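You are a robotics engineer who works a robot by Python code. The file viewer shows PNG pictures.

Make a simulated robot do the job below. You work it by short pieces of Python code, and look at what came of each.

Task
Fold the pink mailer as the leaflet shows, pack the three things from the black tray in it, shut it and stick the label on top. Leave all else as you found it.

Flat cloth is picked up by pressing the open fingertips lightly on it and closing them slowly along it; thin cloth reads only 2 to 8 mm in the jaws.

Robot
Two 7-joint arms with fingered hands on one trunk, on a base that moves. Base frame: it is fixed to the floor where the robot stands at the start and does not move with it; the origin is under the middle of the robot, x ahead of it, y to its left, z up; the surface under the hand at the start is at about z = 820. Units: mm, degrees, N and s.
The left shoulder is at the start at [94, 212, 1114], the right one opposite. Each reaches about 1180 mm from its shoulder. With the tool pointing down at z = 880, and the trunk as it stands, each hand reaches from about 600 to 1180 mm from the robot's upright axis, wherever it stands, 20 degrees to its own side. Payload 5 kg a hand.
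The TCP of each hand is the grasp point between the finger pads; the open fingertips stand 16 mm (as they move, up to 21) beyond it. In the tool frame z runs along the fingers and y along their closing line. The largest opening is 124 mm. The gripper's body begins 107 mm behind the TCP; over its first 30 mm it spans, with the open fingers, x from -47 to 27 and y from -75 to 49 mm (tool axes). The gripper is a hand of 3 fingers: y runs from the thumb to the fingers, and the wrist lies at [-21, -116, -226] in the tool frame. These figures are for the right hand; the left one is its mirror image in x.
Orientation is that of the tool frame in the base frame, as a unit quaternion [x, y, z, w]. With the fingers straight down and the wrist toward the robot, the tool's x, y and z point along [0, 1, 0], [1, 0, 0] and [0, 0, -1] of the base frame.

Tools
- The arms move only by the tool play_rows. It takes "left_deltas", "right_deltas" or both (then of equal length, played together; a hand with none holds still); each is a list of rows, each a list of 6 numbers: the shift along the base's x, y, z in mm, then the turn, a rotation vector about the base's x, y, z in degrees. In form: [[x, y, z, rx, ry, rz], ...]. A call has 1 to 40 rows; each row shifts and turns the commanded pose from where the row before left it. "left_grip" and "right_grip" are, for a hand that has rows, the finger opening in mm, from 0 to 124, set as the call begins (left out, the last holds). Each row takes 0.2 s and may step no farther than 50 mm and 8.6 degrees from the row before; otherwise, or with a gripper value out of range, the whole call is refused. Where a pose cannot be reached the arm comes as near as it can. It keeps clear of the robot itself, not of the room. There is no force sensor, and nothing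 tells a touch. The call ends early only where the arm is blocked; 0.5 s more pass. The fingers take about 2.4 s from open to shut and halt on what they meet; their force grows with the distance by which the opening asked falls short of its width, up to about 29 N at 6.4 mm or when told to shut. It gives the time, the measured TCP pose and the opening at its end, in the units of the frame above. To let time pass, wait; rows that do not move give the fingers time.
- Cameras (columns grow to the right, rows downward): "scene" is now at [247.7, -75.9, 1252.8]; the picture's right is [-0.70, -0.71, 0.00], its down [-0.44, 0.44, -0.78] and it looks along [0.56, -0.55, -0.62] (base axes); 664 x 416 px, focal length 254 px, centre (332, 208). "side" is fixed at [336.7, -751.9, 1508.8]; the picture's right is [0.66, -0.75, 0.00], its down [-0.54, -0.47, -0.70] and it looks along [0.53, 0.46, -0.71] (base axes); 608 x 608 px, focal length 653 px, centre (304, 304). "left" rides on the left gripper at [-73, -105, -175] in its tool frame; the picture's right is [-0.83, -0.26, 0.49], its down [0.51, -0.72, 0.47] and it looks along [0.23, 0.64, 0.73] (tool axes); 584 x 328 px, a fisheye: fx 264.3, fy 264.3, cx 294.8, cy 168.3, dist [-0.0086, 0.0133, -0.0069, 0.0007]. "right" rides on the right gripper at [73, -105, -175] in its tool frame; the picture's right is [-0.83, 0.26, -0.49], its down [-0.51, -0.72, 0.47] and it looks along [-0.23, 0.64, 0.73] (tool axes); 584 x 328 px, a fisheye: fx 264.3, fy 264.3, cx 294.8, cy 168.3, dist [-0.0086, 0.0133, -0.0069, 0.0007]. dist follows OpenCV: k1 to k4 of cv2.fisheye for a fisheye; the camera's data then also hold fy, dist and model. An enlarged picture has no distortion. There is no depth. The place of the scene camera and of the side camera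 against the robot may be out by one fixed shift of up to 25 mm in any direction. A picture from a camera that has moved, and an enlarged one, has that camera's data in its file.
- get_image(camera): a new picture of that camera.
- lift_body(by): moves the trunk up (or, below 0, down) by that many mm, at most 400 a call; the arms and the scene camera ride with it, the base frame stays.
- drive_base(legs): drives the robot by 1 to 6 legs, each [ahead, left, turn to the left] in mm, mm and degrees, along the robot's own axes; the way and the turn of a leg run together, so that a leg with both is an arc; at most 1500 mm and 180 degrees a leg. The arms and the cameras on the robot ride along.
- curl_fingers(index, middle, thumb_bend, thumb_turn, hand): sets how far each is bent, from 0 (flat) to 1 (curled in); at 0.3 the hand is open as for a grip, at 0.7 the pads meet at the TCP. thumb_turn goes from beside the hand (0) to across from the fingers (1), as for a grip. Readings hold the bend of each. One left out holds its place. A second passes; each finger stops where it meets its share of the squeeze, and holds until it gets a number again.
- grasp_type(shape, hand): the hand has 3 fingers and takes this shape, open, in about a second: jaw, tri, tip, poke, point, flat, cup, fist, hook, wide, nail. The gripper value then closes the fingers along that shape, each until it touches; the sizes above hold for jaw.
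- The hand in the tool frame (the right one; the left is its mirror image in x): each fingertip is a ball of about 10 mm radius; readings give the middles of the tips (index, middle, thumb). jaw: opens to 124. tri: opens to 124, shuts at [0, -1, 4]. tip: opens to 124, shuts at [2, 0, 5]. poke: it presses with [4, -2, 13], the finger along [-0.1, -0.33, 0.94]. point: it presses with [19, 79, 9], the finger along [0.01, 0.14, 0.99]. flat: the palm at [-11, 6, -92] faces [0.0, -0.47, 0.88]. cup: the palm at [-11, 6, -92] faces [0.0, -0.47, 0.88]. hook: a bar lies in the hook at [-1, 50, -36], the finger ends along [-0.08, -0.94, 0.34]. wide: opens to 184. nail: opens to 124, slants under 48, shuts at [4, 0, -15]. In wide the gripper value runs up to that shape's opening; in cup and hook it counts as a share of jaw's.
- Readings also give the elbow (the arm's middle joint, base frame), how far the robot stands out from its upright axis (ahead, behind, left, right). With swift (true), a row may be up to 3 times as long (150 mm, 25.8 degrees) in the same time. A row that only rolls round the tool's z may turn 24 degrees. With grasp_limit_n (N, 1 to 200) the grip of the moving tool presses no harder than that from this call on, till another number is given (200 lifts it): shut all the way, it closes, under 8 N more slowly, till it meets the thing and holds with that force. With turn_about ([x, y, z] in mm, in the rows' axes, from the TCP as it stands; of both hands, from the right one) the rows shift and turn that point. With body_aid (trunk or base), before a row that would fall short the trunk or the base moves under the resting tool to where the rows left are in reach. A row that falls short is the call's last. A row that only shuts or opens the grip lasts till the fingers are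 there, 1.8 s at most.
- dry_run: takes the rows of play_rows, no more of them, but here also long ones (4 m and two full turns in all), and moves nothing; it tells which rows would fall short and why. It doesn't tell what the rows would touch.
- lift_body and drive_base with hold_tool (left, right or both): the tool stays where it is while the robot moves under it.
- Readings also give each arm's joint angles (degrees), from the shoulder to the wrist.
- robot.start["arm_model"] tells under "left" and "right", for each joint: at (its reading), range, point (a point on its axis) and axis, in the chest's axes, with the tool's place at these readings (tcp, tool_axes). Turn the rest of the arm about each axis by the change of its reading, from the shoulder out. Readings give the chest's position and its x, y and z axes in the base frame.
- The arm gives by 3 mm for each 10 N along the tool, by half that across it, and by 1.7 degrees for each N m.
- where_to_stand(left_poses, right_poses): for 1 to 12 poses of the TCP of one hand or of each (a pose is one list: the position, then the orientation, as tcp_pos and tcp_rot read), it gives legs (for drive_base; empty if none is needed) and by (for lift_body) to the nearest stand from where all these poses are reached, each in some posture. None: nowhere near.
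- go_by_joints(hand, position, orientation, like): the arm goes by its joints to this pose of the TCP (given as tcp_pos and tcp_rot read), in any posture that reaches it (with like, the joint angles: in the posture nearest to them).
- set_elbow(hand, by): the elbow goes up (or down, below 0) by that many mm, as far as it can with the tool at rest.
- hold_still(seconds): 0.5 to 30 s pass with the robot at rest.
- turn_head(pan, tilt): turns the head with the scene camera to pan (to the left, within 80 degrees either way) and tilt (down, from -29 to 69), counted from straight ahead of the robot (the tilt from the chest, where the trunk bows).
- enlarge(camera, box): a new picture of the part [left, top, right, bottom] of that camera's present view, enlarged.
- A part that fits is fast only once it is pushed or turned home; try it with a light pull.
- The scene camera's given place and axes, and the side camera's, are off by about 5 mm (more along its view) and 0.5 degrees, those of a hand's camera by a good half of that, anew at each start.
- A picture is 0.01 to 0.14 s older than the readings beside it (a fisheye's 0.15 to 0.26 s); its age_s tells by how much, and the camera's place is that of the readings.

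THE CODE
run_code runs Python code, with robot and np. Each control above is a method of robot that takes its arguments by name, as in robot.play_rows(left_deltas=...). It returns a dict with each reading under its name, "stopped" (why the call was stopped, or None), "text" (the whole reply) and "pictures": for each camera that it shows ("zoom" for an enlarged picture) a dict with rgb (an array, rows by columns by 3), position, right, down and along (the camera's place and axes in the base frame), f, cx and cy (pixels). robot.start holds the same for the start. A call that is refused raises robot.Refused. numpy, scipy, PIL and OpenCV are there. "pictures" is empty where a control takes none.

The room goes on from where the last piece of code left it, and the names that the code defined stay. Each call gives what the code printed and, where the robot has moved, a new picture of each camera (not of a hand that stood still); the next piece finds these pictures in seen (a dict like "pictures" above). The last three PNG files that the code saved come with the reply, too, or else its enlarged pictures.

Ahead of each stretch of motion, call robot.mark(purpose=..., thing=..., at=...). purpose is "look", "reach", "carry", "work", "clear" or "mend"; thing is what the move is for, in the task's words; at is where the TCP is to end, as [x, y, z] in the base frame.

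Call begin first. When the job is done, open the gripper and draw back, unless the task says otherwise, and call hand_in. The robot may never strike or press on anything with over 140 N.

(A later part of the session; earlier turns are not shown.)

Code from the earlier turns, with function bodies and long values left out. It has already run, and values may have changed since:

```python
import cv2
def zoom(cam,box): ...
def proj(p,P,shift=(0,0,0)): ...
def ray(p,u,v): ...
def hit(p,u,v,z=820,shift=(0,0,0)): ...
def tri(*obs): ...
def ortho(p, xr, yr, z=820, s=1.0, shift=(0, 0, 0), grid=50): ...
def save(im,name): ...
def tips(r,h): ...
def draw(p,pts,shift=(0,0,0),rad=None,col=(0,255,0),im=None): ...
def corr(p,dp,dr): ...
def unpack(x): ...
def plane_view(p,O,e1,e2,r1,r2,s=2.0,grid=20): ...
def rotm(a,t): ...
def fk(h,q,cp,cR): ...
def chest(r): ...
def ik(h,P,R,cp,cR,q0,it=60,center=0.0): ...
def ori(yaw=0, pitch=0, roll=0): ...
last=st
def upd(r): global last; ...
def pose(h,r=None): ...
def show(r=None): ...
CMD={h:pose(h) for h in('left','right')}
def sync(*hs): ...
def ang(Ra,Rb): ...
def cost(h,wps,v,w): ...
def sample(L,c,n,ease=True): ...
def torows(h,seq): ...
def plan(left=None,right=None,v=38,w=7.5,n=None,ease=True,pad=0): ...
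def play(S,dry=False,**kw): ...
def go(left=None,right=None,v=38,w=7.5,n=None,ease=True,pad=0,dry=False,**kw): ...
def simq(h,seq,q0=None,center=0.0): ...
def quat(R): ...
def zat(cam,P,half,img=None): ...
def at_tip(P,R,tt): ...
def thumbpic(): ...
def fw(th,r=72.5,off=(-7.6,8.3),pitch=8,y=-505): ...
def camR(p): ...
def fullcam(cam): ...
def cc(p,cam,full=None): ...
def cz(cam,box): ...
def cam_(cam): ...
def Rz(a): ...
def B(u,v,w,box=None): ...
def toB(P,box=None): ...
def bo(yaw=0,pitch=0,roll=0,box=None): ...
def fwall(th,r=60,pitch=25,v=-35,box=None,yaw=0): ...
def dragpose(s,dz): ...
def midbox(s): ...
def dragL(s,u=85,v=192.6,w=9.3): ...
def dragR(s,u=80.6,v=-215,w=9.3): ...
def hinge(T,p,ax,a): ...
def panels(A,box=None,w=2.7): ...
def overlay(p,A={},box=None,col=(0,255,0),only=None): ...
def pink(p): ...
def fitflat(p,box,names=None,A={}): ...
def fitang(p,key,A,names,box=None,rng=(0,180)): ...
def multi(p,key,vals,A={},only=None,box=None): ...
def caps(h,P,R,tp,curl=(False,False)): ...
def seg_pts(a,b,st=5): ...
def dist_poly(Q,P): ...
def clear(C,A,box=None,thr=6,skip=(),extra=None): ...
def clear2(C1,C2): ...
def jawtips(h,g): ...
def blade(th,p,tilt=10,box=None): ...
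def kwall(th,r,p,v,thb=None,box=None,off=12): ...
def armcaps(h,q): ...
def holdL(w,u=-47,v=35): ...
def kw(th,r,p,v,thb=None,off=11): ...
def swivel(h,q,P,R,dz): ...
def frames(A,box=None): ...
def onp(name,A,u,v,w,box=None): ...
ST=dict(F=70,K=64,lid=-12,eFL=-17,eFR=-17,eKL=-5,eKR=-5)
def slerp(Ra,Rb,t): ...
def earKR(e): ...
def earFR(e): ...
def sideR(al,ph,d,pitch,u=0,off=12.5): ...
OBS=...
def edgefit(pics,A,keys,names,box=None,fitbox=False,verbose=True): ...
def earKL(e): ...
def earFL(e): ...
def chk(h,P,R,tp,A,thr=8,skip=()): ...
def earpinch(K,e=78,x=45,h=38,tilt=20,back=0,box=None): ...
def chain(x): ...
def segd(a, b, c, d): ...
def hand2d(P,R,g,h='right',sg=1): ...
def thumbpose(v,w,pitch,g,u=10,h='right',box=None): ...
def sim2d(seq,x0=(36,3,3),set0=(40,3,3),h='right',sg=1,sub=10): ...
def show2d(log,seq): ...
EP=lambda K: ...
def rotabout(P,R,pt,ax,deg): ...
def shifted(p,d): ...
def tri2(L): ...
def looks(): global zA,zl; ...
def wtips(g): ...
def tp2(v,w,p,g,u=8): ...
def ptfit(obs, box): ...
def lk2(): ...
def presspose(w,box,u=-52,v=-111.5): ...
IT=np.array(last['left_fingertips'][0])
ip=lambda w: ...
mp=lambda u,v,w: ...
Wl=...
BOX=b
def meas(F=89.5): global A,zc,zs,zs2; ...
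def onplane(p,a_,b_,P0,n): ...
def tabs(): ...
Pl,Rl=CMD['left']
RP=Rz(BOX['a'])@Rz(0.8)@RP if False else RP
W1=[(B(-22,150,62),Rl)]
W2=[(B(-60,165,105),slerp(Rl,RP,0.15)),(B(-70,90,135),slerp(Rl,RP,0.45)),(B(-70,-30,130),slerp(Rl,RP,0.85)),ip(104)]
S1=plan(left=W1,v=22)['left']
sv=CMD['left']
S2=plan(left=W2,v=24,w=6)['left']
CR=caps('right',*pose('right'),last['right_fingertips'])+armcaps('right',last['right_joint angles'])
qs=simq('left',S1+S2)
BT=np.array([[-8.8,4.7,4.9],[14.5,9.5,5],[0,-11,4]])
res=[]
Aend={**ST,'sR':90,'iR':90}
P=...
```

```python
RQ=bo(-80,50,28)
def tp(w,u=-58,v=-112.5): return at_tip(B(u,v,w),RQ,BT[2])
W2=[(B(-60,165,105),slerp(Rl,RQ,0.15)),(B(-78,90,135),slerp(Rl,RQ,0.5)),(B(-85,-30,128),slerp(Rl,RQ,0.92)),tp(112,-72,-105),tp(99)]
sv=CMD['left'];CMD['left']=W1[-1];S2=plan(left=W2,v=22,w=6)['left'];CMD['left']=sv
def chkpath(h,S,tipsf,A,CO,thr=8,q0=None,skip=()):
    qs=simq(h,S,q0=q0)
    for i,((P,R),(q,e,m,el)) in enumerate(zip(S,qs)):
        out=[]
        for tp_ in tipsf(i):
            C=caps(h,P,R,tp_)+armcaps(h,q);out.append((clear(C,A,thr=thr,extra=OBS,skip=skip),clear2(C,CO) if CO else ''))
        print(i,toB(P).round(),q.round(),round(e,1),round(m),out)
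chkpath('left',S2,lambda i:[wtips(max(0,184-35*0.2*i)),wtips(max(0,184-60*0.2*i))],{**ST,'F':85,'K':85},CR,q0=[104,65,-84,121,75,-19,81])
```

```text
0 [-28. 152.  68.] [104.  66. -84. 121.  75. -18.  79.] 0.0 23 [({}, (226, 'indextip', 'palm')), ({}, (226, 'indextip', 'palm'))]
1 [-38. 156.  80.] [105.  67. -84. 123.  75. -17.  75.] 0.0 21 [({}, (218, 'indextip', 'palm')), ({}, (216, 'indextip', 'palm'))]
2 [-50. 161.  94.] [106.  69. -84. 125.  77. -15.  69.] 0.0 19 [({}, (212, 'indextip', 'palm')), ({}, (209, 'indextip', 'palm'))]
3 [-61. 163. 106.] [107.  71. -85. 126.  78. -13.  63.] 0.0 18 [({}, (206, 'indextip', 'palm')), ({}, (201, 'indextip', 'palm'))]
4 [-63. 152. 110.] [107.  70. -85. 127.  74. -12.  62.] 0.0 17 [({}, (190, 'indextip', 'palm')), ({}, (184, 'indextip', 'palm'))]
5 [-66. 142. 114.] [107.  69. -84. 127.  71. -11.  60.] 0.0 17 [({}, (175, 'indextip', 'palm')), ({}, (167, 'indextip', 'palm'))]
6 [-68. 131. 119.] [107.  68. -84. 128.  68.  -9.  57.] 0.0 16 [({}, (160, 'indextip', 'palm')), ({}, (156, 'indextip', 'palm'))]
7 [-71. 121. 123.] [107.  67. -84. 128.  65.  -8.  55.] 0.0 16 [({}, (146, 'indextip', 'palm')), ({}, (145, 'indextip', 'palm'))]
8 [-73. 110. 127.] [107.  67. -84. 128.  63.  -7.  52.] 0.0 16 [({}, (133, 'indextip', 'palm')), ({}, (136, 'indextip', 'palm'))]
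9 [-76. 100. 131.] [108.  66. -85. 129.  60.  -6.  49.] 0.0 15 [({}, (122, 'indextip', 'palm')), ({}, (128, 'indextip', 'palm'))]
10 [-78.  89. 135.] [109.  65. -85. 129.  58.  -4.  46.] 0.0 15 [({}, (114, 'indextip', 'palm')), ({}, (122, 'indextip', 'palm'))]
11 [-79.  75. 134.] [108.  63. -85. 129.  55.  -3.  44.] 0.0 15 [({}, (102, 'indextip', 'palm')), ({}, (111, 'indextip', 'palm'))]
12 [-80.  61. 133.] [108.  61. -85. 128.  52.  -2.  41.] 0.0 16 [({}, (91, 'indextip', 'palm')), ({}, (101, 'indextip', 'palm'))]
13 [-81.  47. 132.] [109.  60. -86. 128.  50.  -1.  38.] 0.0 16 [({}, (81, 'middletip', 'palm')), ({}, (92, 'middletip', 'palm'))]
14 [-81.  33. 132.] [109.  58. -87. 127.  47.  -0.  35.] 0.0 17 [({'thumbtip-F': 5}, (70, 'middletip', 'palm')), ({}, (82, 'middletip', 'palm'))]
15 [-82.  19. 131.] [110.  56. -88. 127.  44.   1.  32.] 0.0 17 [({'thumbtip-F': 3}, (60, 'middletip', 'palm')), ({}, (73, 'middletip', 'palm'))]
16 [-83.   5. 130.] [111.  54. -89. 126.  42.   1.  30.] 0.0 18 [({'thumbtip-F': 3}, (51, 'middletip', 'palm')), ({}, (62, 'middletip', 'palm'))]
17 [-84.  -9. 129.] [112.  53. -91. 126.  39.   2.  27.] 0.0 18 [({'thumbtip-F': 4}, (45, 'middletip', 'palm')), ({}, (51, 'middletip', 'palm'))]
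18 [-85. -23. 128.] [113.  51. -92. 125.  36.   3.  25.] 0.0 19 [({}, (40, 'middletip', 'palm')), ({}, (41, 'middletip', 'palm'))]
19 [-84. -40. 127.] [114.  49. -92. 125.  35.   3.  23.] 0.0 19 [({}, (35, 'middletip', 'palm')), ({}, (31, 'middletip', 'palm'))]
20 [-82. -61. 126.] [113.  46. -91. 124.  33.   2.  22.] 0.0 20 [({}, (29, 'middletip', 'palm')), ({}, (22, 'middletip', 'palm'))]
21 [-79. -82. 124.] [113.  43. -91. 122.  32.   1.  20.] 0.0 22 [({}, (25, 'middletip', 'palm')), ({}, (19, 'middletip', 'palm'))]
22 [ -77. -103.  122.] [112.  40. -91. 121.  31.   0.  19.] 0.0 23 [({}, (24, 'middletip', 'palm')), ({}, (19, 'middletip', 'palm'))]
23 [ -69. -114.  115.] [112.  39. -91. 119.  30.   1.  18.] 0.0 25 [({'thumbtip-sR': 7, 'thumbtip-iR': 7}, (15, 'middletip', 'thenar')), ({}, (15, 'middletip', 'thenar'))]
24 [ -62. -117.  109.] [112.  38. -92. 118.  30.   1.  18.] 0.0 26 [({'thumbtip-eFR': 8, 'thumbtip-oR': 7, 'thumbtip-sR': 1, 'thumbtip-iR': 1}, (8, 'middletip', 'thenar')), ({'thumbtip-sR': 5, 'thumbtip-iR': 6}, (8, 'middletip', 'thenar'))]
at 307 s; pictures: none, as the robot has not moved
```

```python
W2=[(B(-60,165,108),slerp(Rl,RQ,0.15)),(B(-78,90,146),slerp(Rl,RQ,0.5)),(B(-85,-30,146),slerp(Rl,RQ,0.92)),tp(114,-68,-108)]
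robot.mark(purpose='clear',thing='pink mailer front and back walls',at=W1[0][0].round().tolist())
r=play({'left':S1},left_grip=184)
print(last['right_grip_width'])
robot.mark(purpose='reach',thing='pink mailer right inner panel',at=W2[-1][0].round().tolist())
r=go(left=W2,v=22,w=6,left_grip=0)
show();print(last['left_fingertips']);print([toB(t).round(0) for t in tips(last,'left')],[toB(t).round(0) for t in tips(last,'right')])
z3=zat('scene',B(-76,-112,80),14);z2=zat('right',B(-76,-113,80),20);save(np.hstack([z3['rgb'],cv2.resize(z2['rgb'],(416,416))]),'b.png')
```

```text
left at [ 572.2 -400.3  882.9] err [ 0.9 -1.3 -0.1] rot err 0.3 grip 183.8
6.6
left at [ 507.9 -657.6  944.8] err [-0.4  1.5  0.1] rot err 0.3 grip 24.2
left [ 507.9 -657.6  944.8] grip 24.2 wide [0.63, 0.66, 0.6, 1.0] q [114.  39. -92. 120.  37.   0.  13.] elb [ 368.   15. 1039.] 
   tips [[495.8, -675.6, 951.5], [518.3, -670.7, 960.5], [517.3, -640.8, 923.2]]
right [ 568.7 -656.5  841.3] grip 5.3 jaw [0.68, 0.67, 0.68, 1.0] q [ 80.  48. -36. 107.  92. -85. -39.] elb [  243. -1021.   901.] 
   tips [[561.9, -643.8, 835.9], [585.4, -643.8, 836.7], [568.1, -672.7, 836.5]]
t 314.5 base [-106.4, -467.9, 0.0] chest [-32.6, -469.7, 1127.0]
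[[-9.3, 20.2, 4.4], [15.1, 16.6, 4.6], [-0.2, -28.7, 3.9]]
[array([ -84., -130.,  131.]), array([ -62., -124.,  139.]), array([-64., -94., 102.])] [array([-20., -95.,  15.]), array([  4., -94.,  16.]), array([ -12., -124.,   16.])]
at 315 s; pictures: scene, right, left, side, b.png
```

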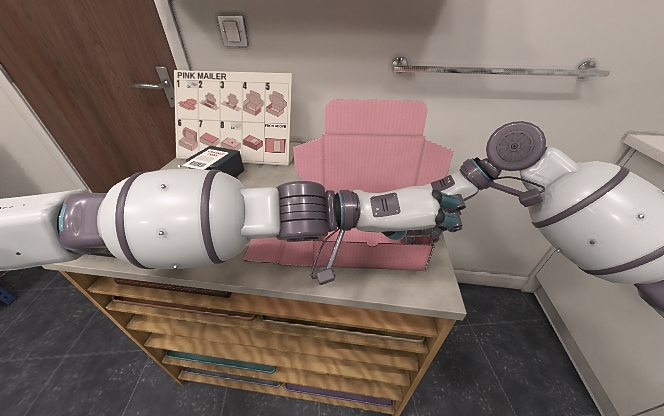

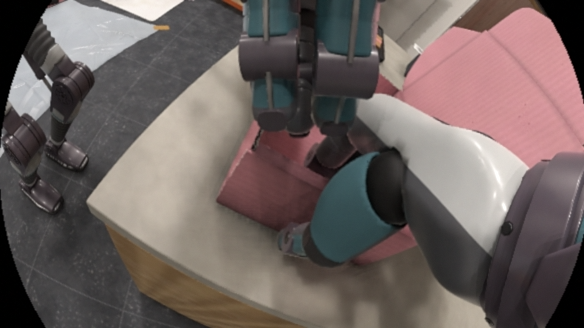

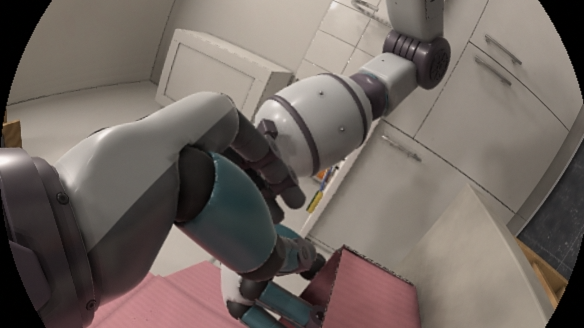

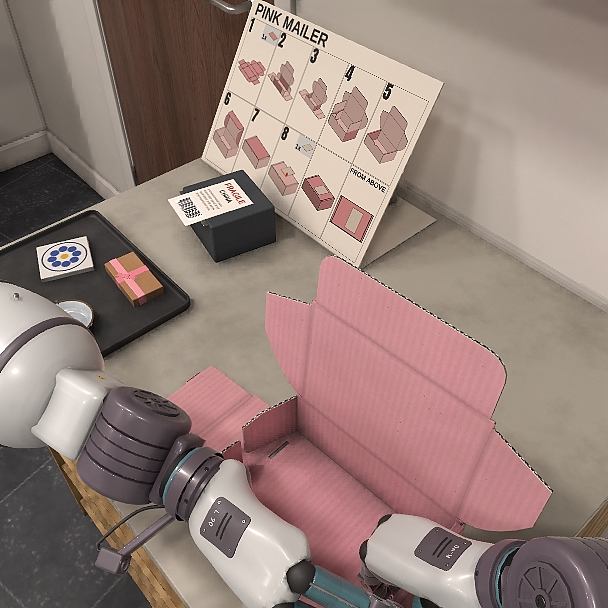

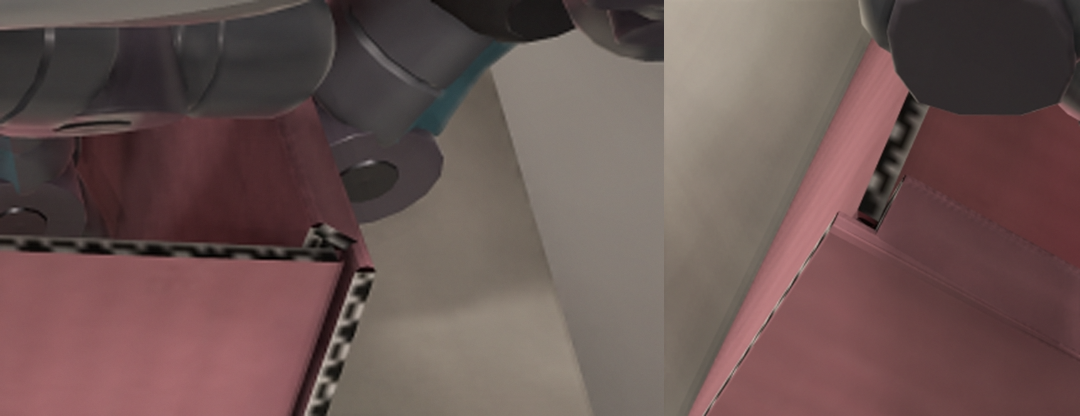

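```python
r=robot.get_image(camera='right');print(r.keys())
z3=zat('scene',B(-76,-112,80),14);z2=zat('right',B(-66,-113,80),30);z4=zat('left',B(-66,-113,85),36)
save(np.hstack([cv2.resize(z3['rgb'],(932,584)),z2['rgb'],z4['rgb']]),'b.png')
print(r['text'][:1500])
```

```text
dict_keys(['stopped', 'text', 'taken', 'pictures'])
taken
at 315 s; pictures: none, as the robot has not moved
```

```python
print(z3['rgb'].shape,z2['rgb'].shape,z4['rgb'].shape)
save(z3['rgb'],'r1.png');save(z2['rgb'],'r2.png');save(z4['rgb'],'r3.png')
```

```text
(416, 664, 3) (584, 584, 3) (584, 584, 3)
at 315 s; pictures: r1.png, r2.png, r3.png
```

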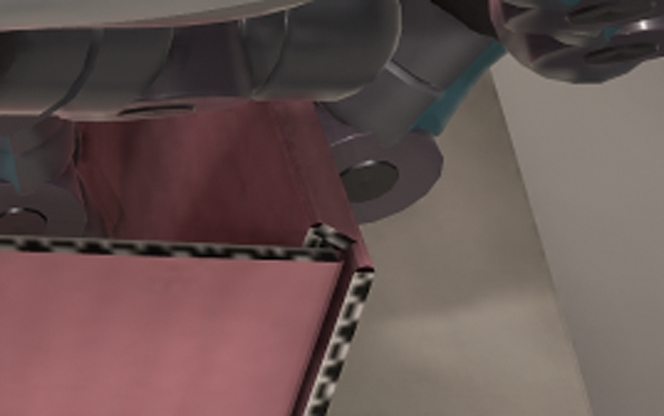

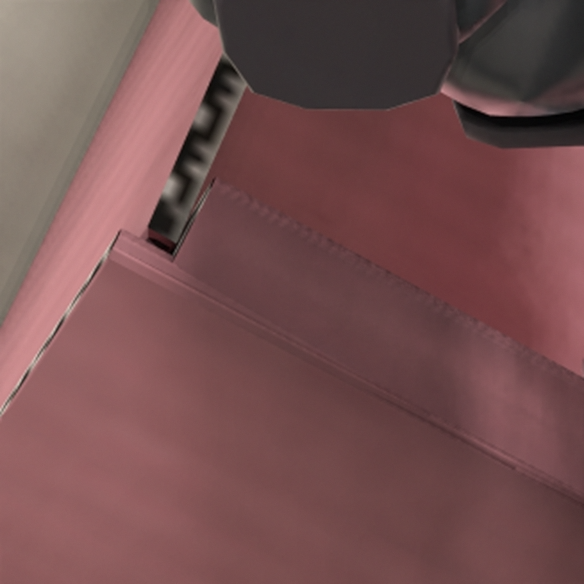

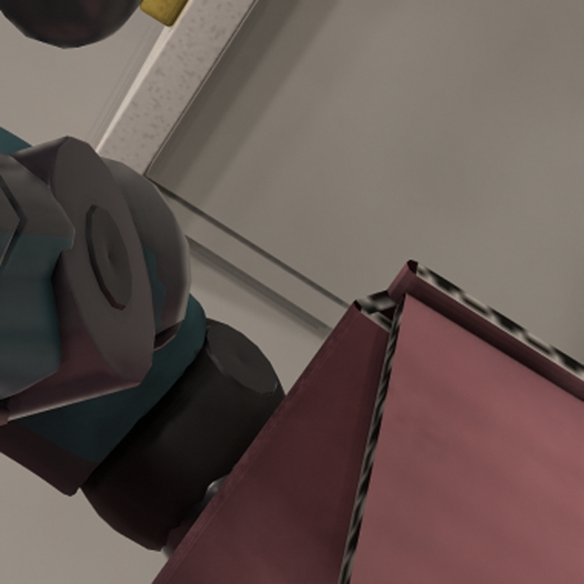

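```python
X,e=tri2([(z3,317,223),(z2,215,180),(z4,357,301)]);print(toB(X),e)
X2,e=tri2([(z3,372,268),(z2,120,231),(z4,412,261)]);print(toB(X2),e)
print(toB(tri2([(z2,215,180),(z4,357,301)])[0]))
# thumb silhouette check
P,R=pose('left')
for t in ([0,-11,4],[-0.2,-28.7,3.9]):
    print(toB(P+R@t),proj(z4,P+R@t),proj(z3,P+R@t))
print(z4['raw'].get('age_s'), toB(P))
```

```text
[ -74.2 -107.7   78.7] [2.9, 1.8, 2.5]
[ -78.6 -113.9   75.5] [3.3, 2.1, 2.7]
[ -74.1 -104.3   77.9]
[ -68.5 -106.5  114.1] [ 56.  144.6] [339.3 -14.7]
[-64.3 -94.2 102.2] [101.9 289.6] [210.6  29.1]
0.187 [ -72.9 -111.4  123.8]
at 315 s; pictures: none, as the robot has not moved
```

```python
robot.mark(purpose='work',thing='pink mailer right inner panel',at=tp(85,-59,-107.5)[0].round().tolist())
r=go(left=[tp(98,-59,-107.5),tp(92,-59,-107.5)],v=6)
print(last['left_fingertips']);print([toB(t).round(0) for t in tips(last,'left')])
r=go(left=[tp(85,-59,-107.5)],v=2,pad=1)
print(last['left_fingertips']);print([toB(t).round(0) for t in tips(last,'left')],[toB(t).round(0) for t in tips(last,'right')],last['right_grip_width'])
def rid():
    z3=zat('scene',B(-76,-110,80),14);z2=zat('right',B(-66,-108,80),30);z4=zat('left',B(-66,-108,80),36)
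    save(np.hstack([cv2.resize(z3['rgb'],(932,584))[:,174:758],z2['rgb'],z4['rgb']]),'b.png')
rid()
```

```text
left at [ 517.  -658.7  921.6] err [-0.3  0.3 -1.1] rot err 0.3 grip 0.0
[[-9.7, 3.9, 4.6], [15.6, 1.0, 3.6], [-0.2, -6.0, 2.1]]
[array([ -71., -119.,   96.]), array([ -49., -113.,  107.]), array([ -62., -109.,   95.])]
left at [ 516.8 -658.1  916.7] err [-0.5  0.9  1. ] rot err 0.3 grip 0.0
[[-10.6, 5.4, 4.9], [15.5, 2.0, 3.3], [0.6, -4.6, 2.5]]
[array([ -72., -120.,   92.]), array([ -50., -113.,  103.]), array([ -61., -110.,   91.])] [array([-20., -95.,  15.]), array([  4., -94.,  16.]), array([ -12., -124.,   16.])] 5.3
at 318 s; pictures: scene, left, side, b.png
```

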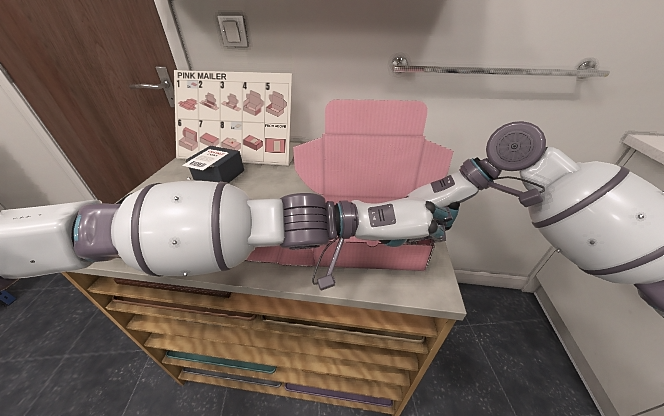

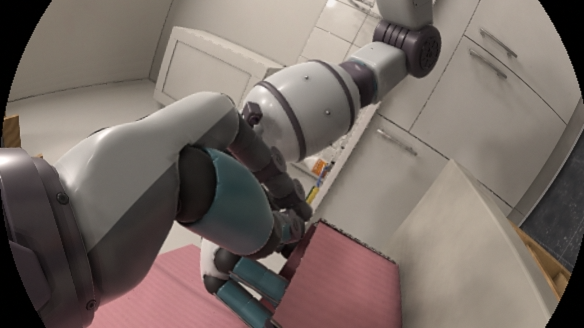

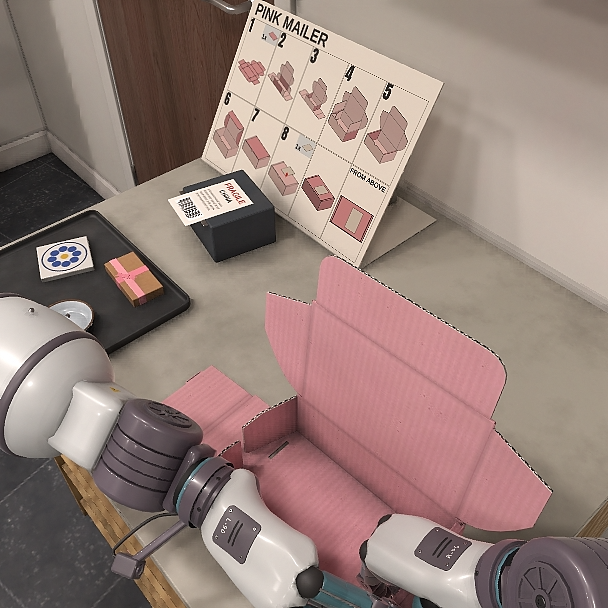

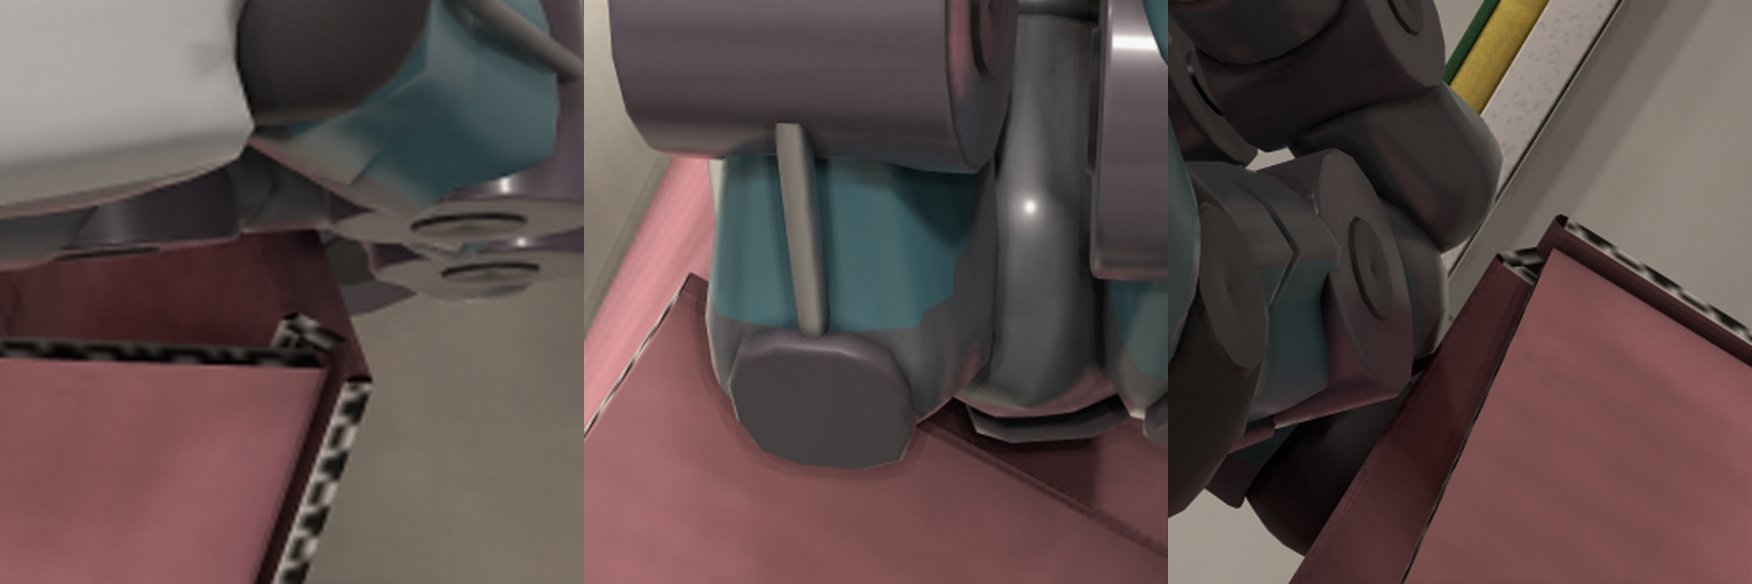

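```python
r=go(left=[tp(79,-59,-106.5)],v=2,pad=1)
print(last['left_fingertips']);print([toB(t).round(0) for t in tips(last,'left')],[toB(t).round(0) for t in tips(last,'right')],last['right_grip_width'])
rid()
```

```text
left at [ 517.8 -657.8  914.9] err [0.4 0.2 5.2] rot err 0.4 grip 0.0
[[-10.6, 5.4, 4.9], [15.2, 3.1, 3.0], [1.1, -2.8, 1.2]]
[array([ -71., -120.,   90.]), array([ -49., -113.,  101.]), array([ -61., -110.,   92.])] [array([-20., -97.,  15.]), array([  4., -95.,  15.]), array([ -12., -125.,   15.])] 7.7
at 320 s; pictures: scene, side, b.png
```

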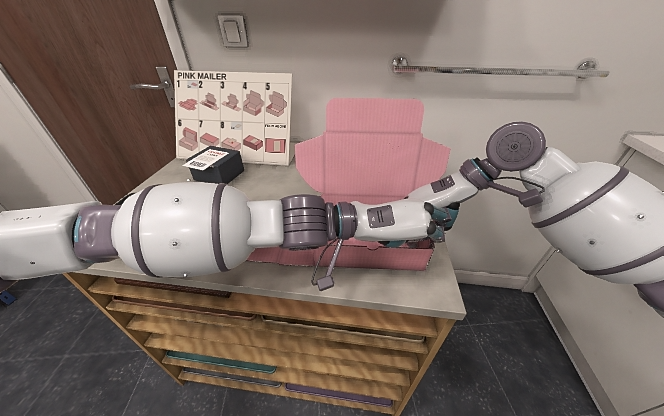

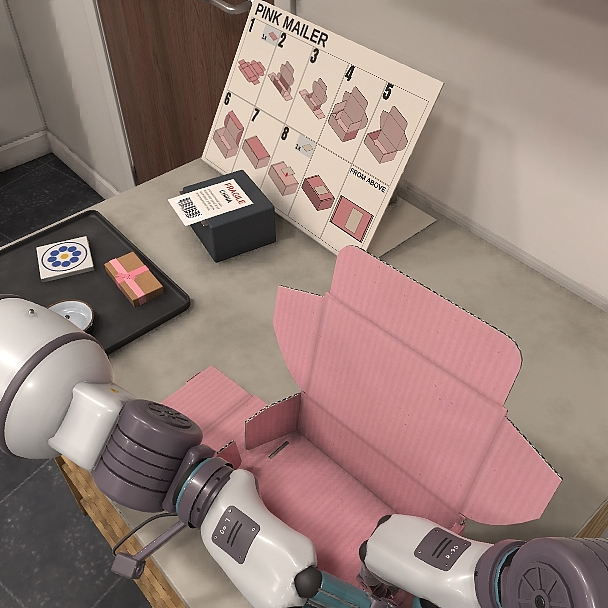

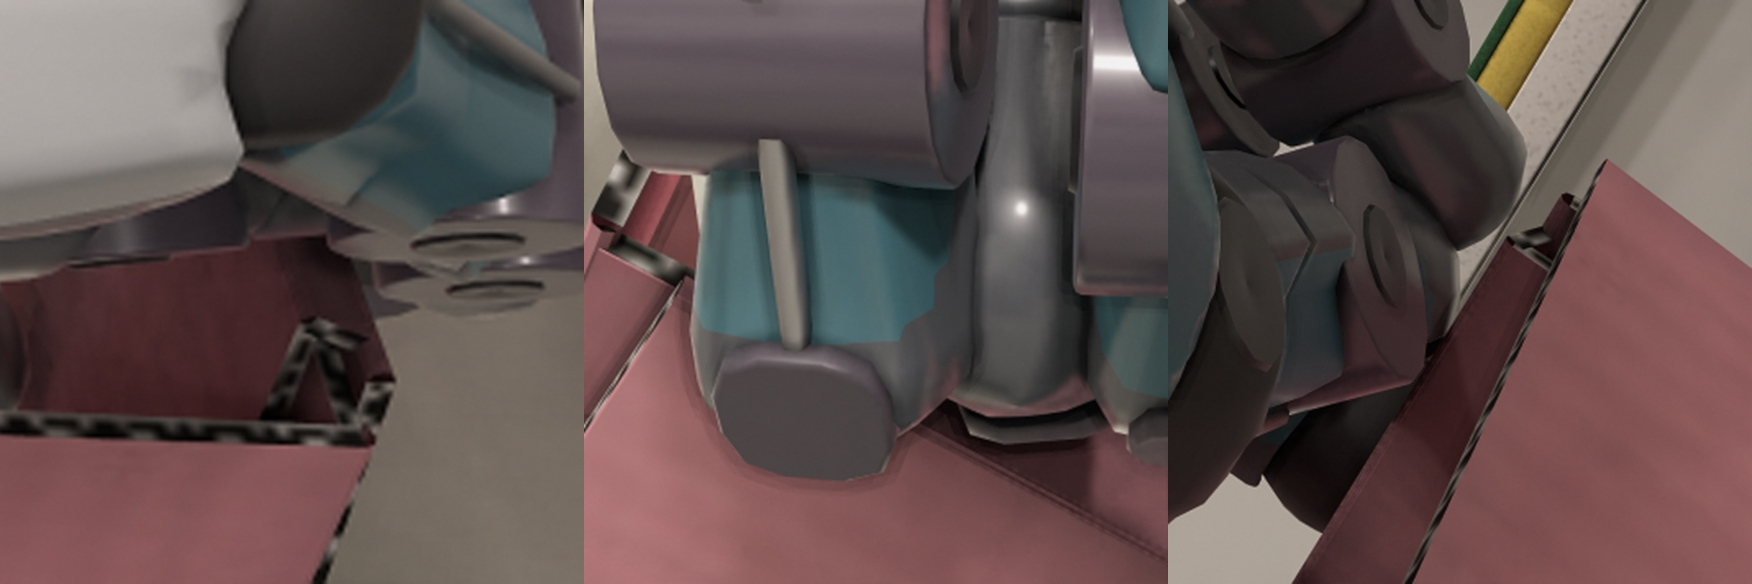

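```python
print(last['right_fingertips'])
S=plan(left=[tp(84.5,-59,-106.5)],n=7,ease=False)['left']
r=play({'left':[CMD['left']]*2+S,'right':[CMD['right']]*9},right_grip=16)
print(last['left_fingertips'],last['right_fingertips']);print([toB(t).round(0) for t in tips(last,'left')],[toB(t).round(0) for t in tips(last,'right')],last['right_grip_width'])
rid()
```

```text
[[8.1, 11.8, 5.7], [-15.3, 14.3, 4.9], [-1.1, -16.3, 4.4]]
left at [ 517.4 -657.9  914.6] err [ 0.   0.1 -0.6] rot err 0.3 grip 0.0
right at [ 568.9 -658.   841.4] err [-1.3  1.7  0.4] rot err 0.4 grip 13.4
[[-10.6, 5.4, 4.9], [14.5, 2.0, 3.5], [0.7, -3.2, 2.2]] [[8.0, 16.4, 5.8], [-15.3, 17.6, 5.1], [-1.4, -18.8, 4.8]]
[array([ -72., -120.,   89.]), array([ -50., -113.,  100.]), array([ -61., -110.,   91.])] [array([-19., -92.,  15.]), array([  4., -92.,  16.]), array([ -12., -128.,   15.])] 13.4
at 323 s; pictures: scene, right, side, b.png
```

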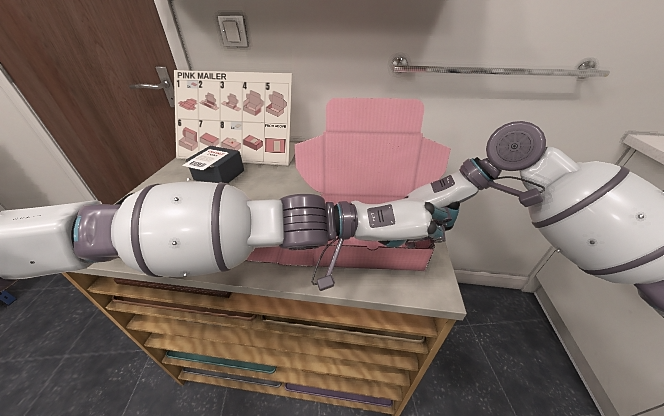

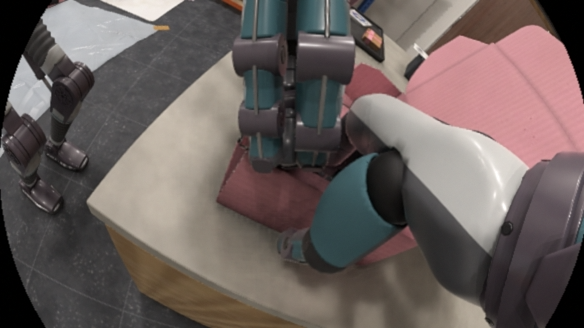

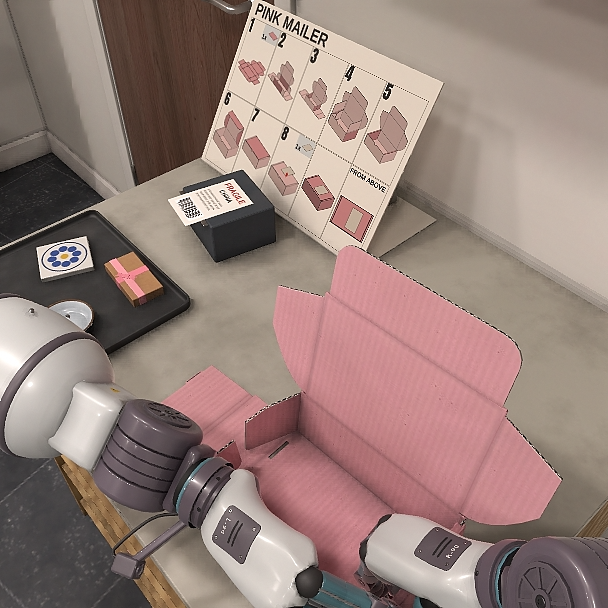

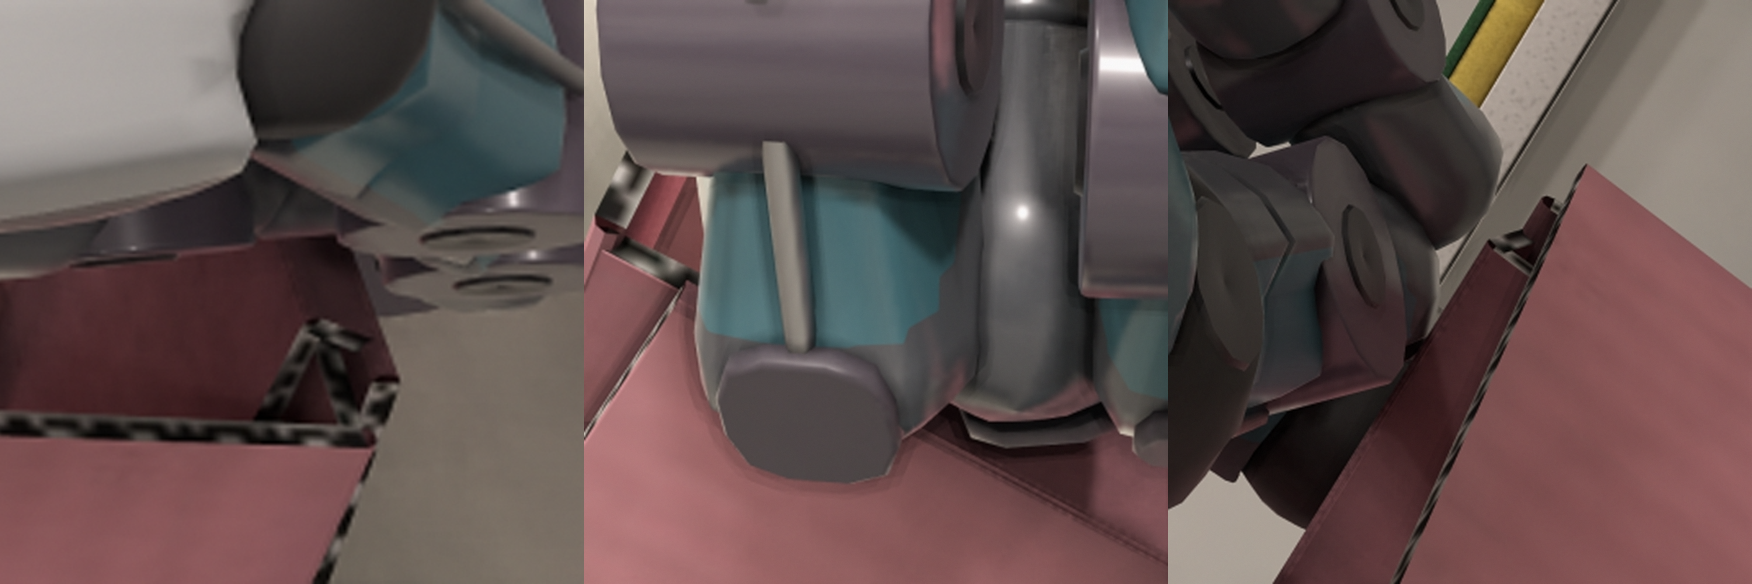

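```python
r=go(left=[tp(79,-59,-106.5)],n=3,pad=1)
r=play({'right':[CMD['right']]*4},right_grip=11)
print(last['left_fingertips'],last['right_fingertips'],last['right_grip_width'],pose('left')[0]-CMD['left'][0])
z3=zat('scene',B(-76,-110,80),14);save(z3['rgb'],'a.png')
r=play({'right':[CMD['right']]*4},right_grip=7.5)
print(last['left_fingertips'],last['right_fingertips'],last['right_grip_width'],pose('left')[0]-CMD['left'][0])
rid()
```

```text
left at [ 518.1 -657.7  914.6] err [0.7 0.3 4.9] rot err 0.4 grip 0.0
right at [ 568.5 -658.1  841.3] err [-1.7  1.6  0.3] rot err 0.4 grip 10.9
[[-10.6, 5.4, 4.9], [15.3, 2.1, 3.9], [0.5, -3.4, 1.3]] [[8.1, 13.2, 3.9], [-14.9, 13.9, 4.0], [-0.2, -13.6, 3.7]] 10.9 [0.7 0.7 4.7]
right at [ 568.7 -658.3  841.4] err [-1.5  1.4  0.4] rot err 0.4 grip 9.8
[[-10.6, 5.4, 4.9], [15.3, 2.1, 3.9], [0.5, -3.4, 1.3]] [[9.0, 12.0, 3.7], [-14.9, 13.9, 4.0], [0.1, -13.4, 3.4]] 9.8 [0.7 0.7 4.7]
at 327 s; pictures: scene, right, side, a.png, b.png
```

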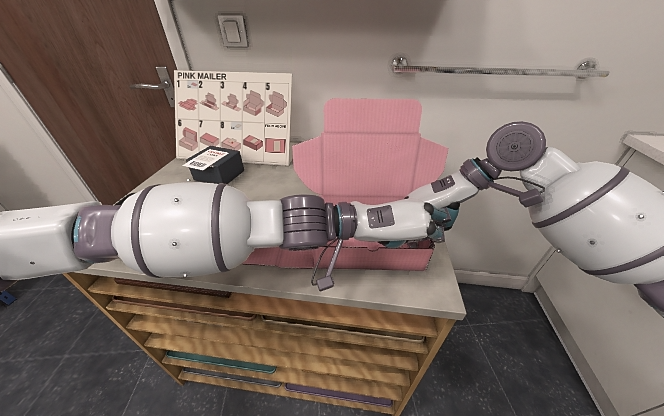

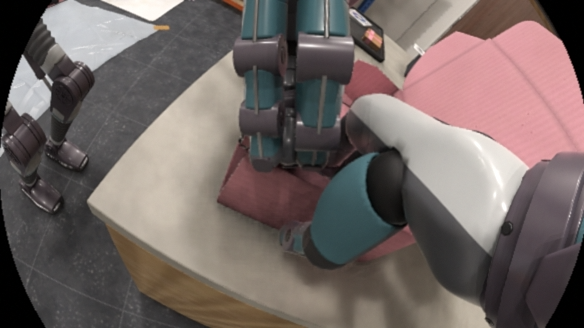

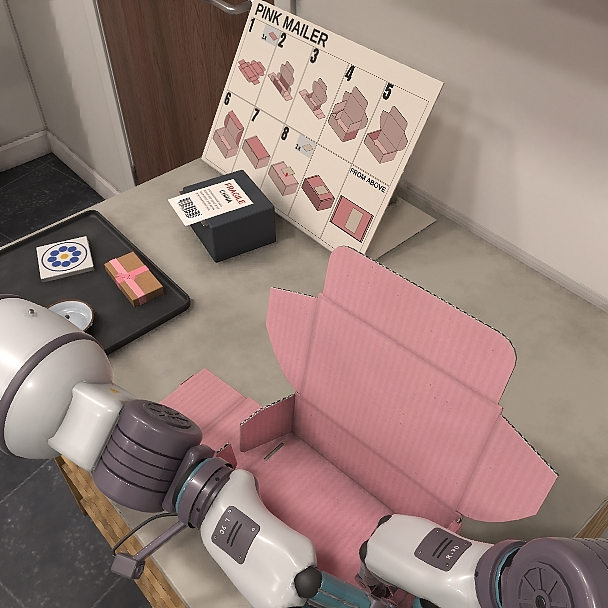

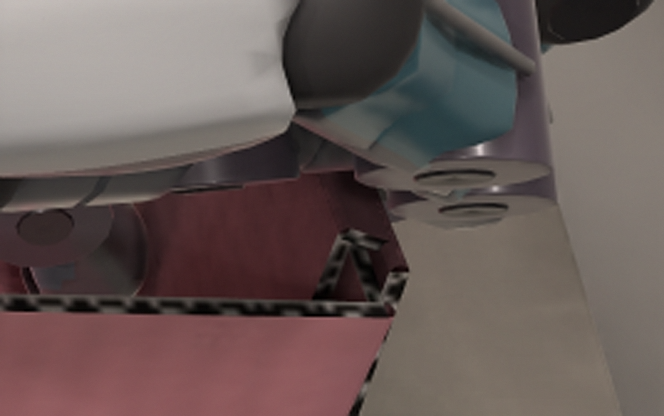

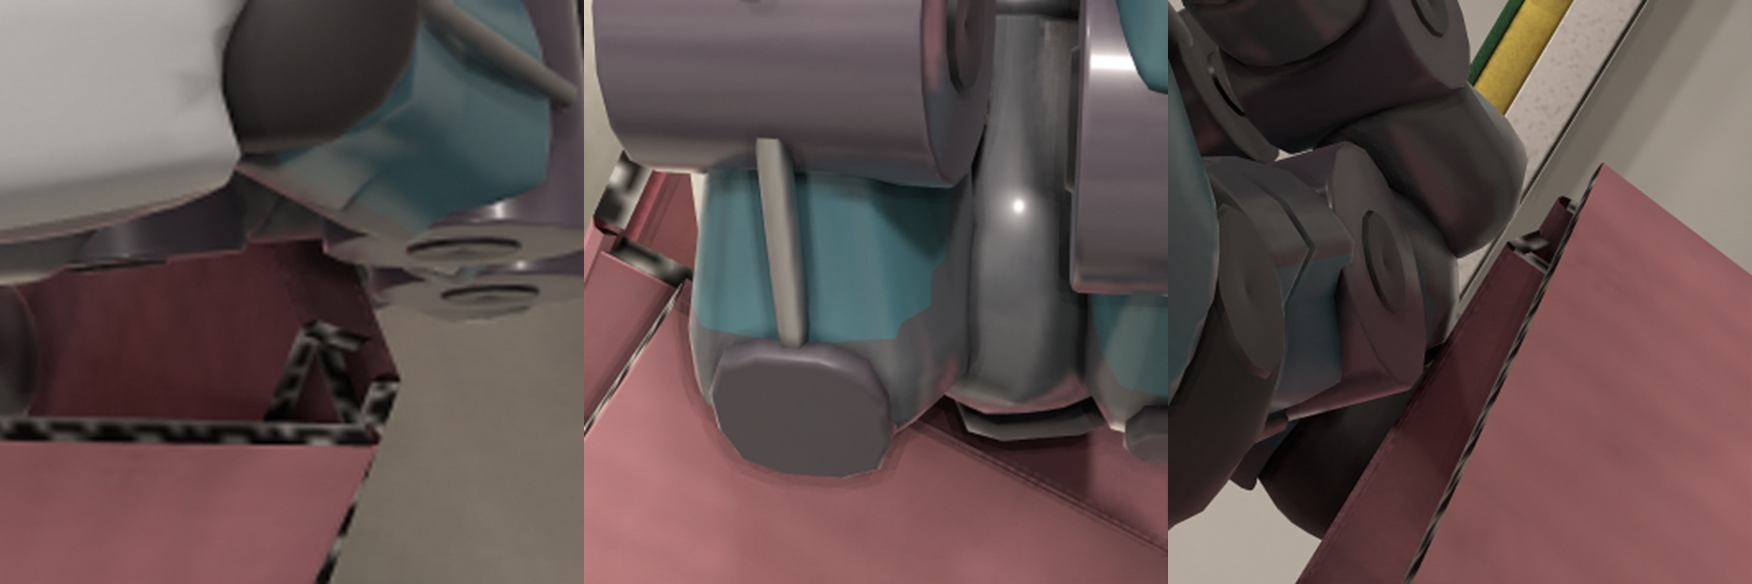

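```python
r=go(left=[tp(73.5,-59,-106.5)],n=4,pad=1)
print(last['left_fingertips'],last['right_fingertips'],last['right_grip_width'],pose('left')[0]-CMD['left'][0],pose('right')[0]-CMD['right'][0])
rid()
```

```text
left at [ 517.9 -656.9  910.7] err [0.5 1.1 6.5] rot err 0.5 grip 0.0
[[-10.6, 5.4, 4.9], [15.0, 4.1, 4.3], [2.0, -1.5, 1.4]] [[8.4, 11.9, 4.5], [-14.9, 13.9, 4.0], [0.0, -14.4, 3.5]] 10.5 [0.5 1.1 6.5] [-1.8  1.7  0.5]
at 329 s; pictures: scene, side, b.png
```

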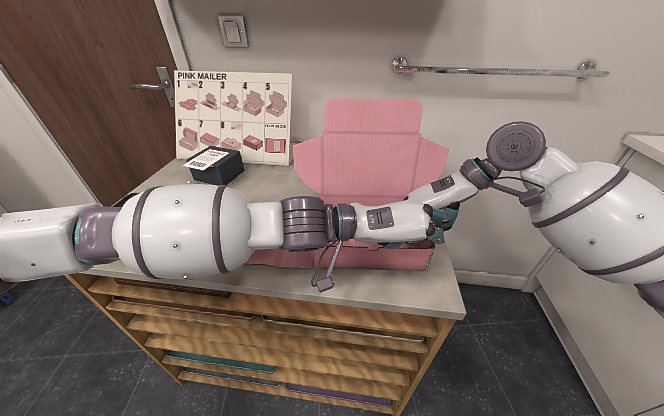

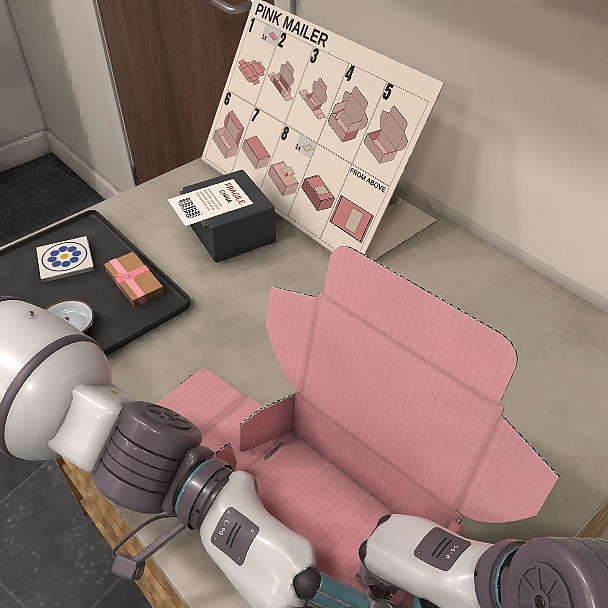

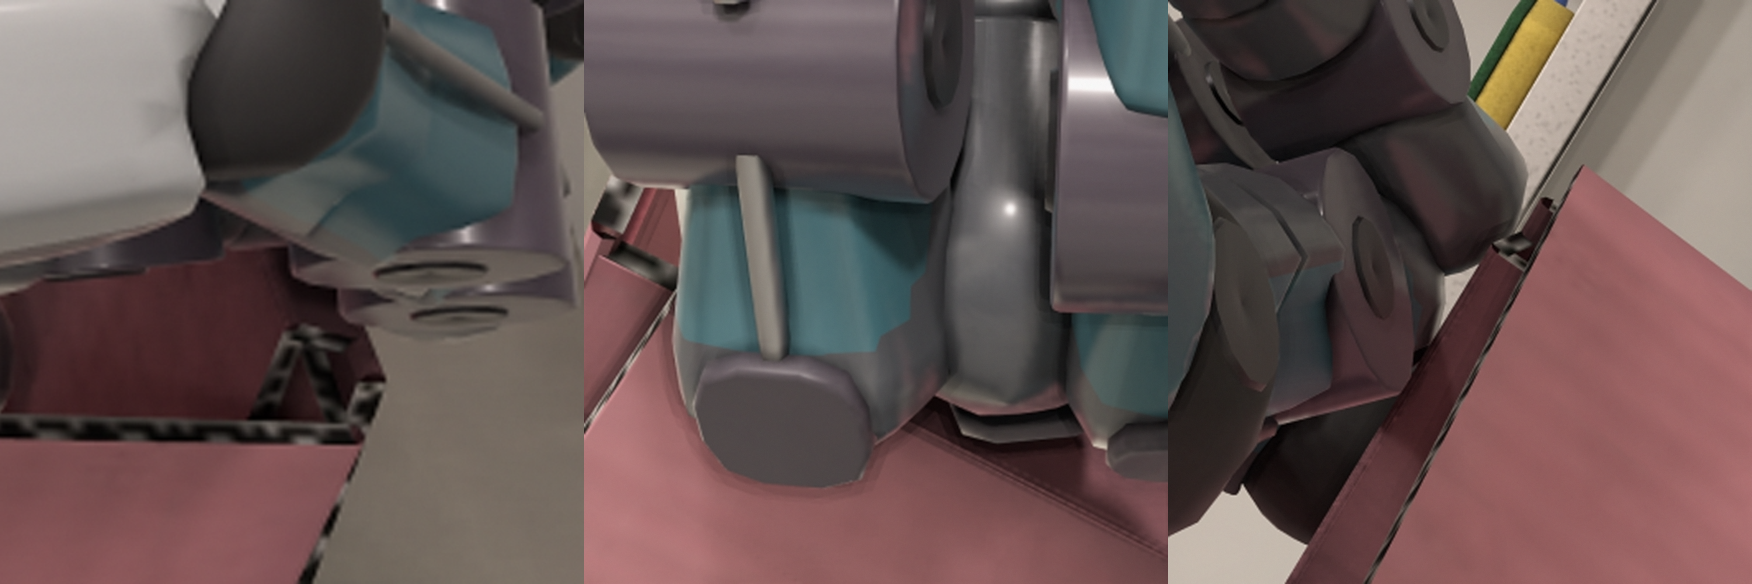

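```python
S=plan(left=[tp(70,-59,-106.5)],n=4,ease=False)['left']
r=play({'left':[CMD['left']]*2+S+[S[-1]],'right':[CMD['right']]*7},right_grip=15)
print(last['left_fingertips'],last['right_fingertips'],last['right_grip_width'],pose('left')[0]-CMD['left'][0],pose('right')[0]-CMD['right'][0])
print([toB(t).round(0) for t in tips(last,'left')],[toB(t).round(0) for t in tips(last,'right')])
rid()
```

```text
left at [ 517.1 -655.9  908.8] err [-0.3  2.1  8.1] rot err 0.6 grip 0.0
right at [ 569.  -658.5  840.9] err [-1.2  1.2 -0.1] rot err 0.4 grip 14.6
[[-10.9, 5.2, 5.8], [14.7, 5.5, 4.4], [1.9, -1.4, 0.6]] [[8.3, 14.2, 4.8], [-15.0, 14.8, 4.3], [0.3, -15.7, 2.8]] 14.6 [-0.3  2.1  8.1] [-1.2  1.2 -0.1]
[array([ -72., -119.,   83.]), array([ -51., -114.,   96.]), array([ -62., -108.,   87.])] [array([-19., -95.,  15.]), array([  4., -95.,  16.]), array([ -13., -125.,   17.])]
at 331 s; pictures: scene, right, side, b.png
```

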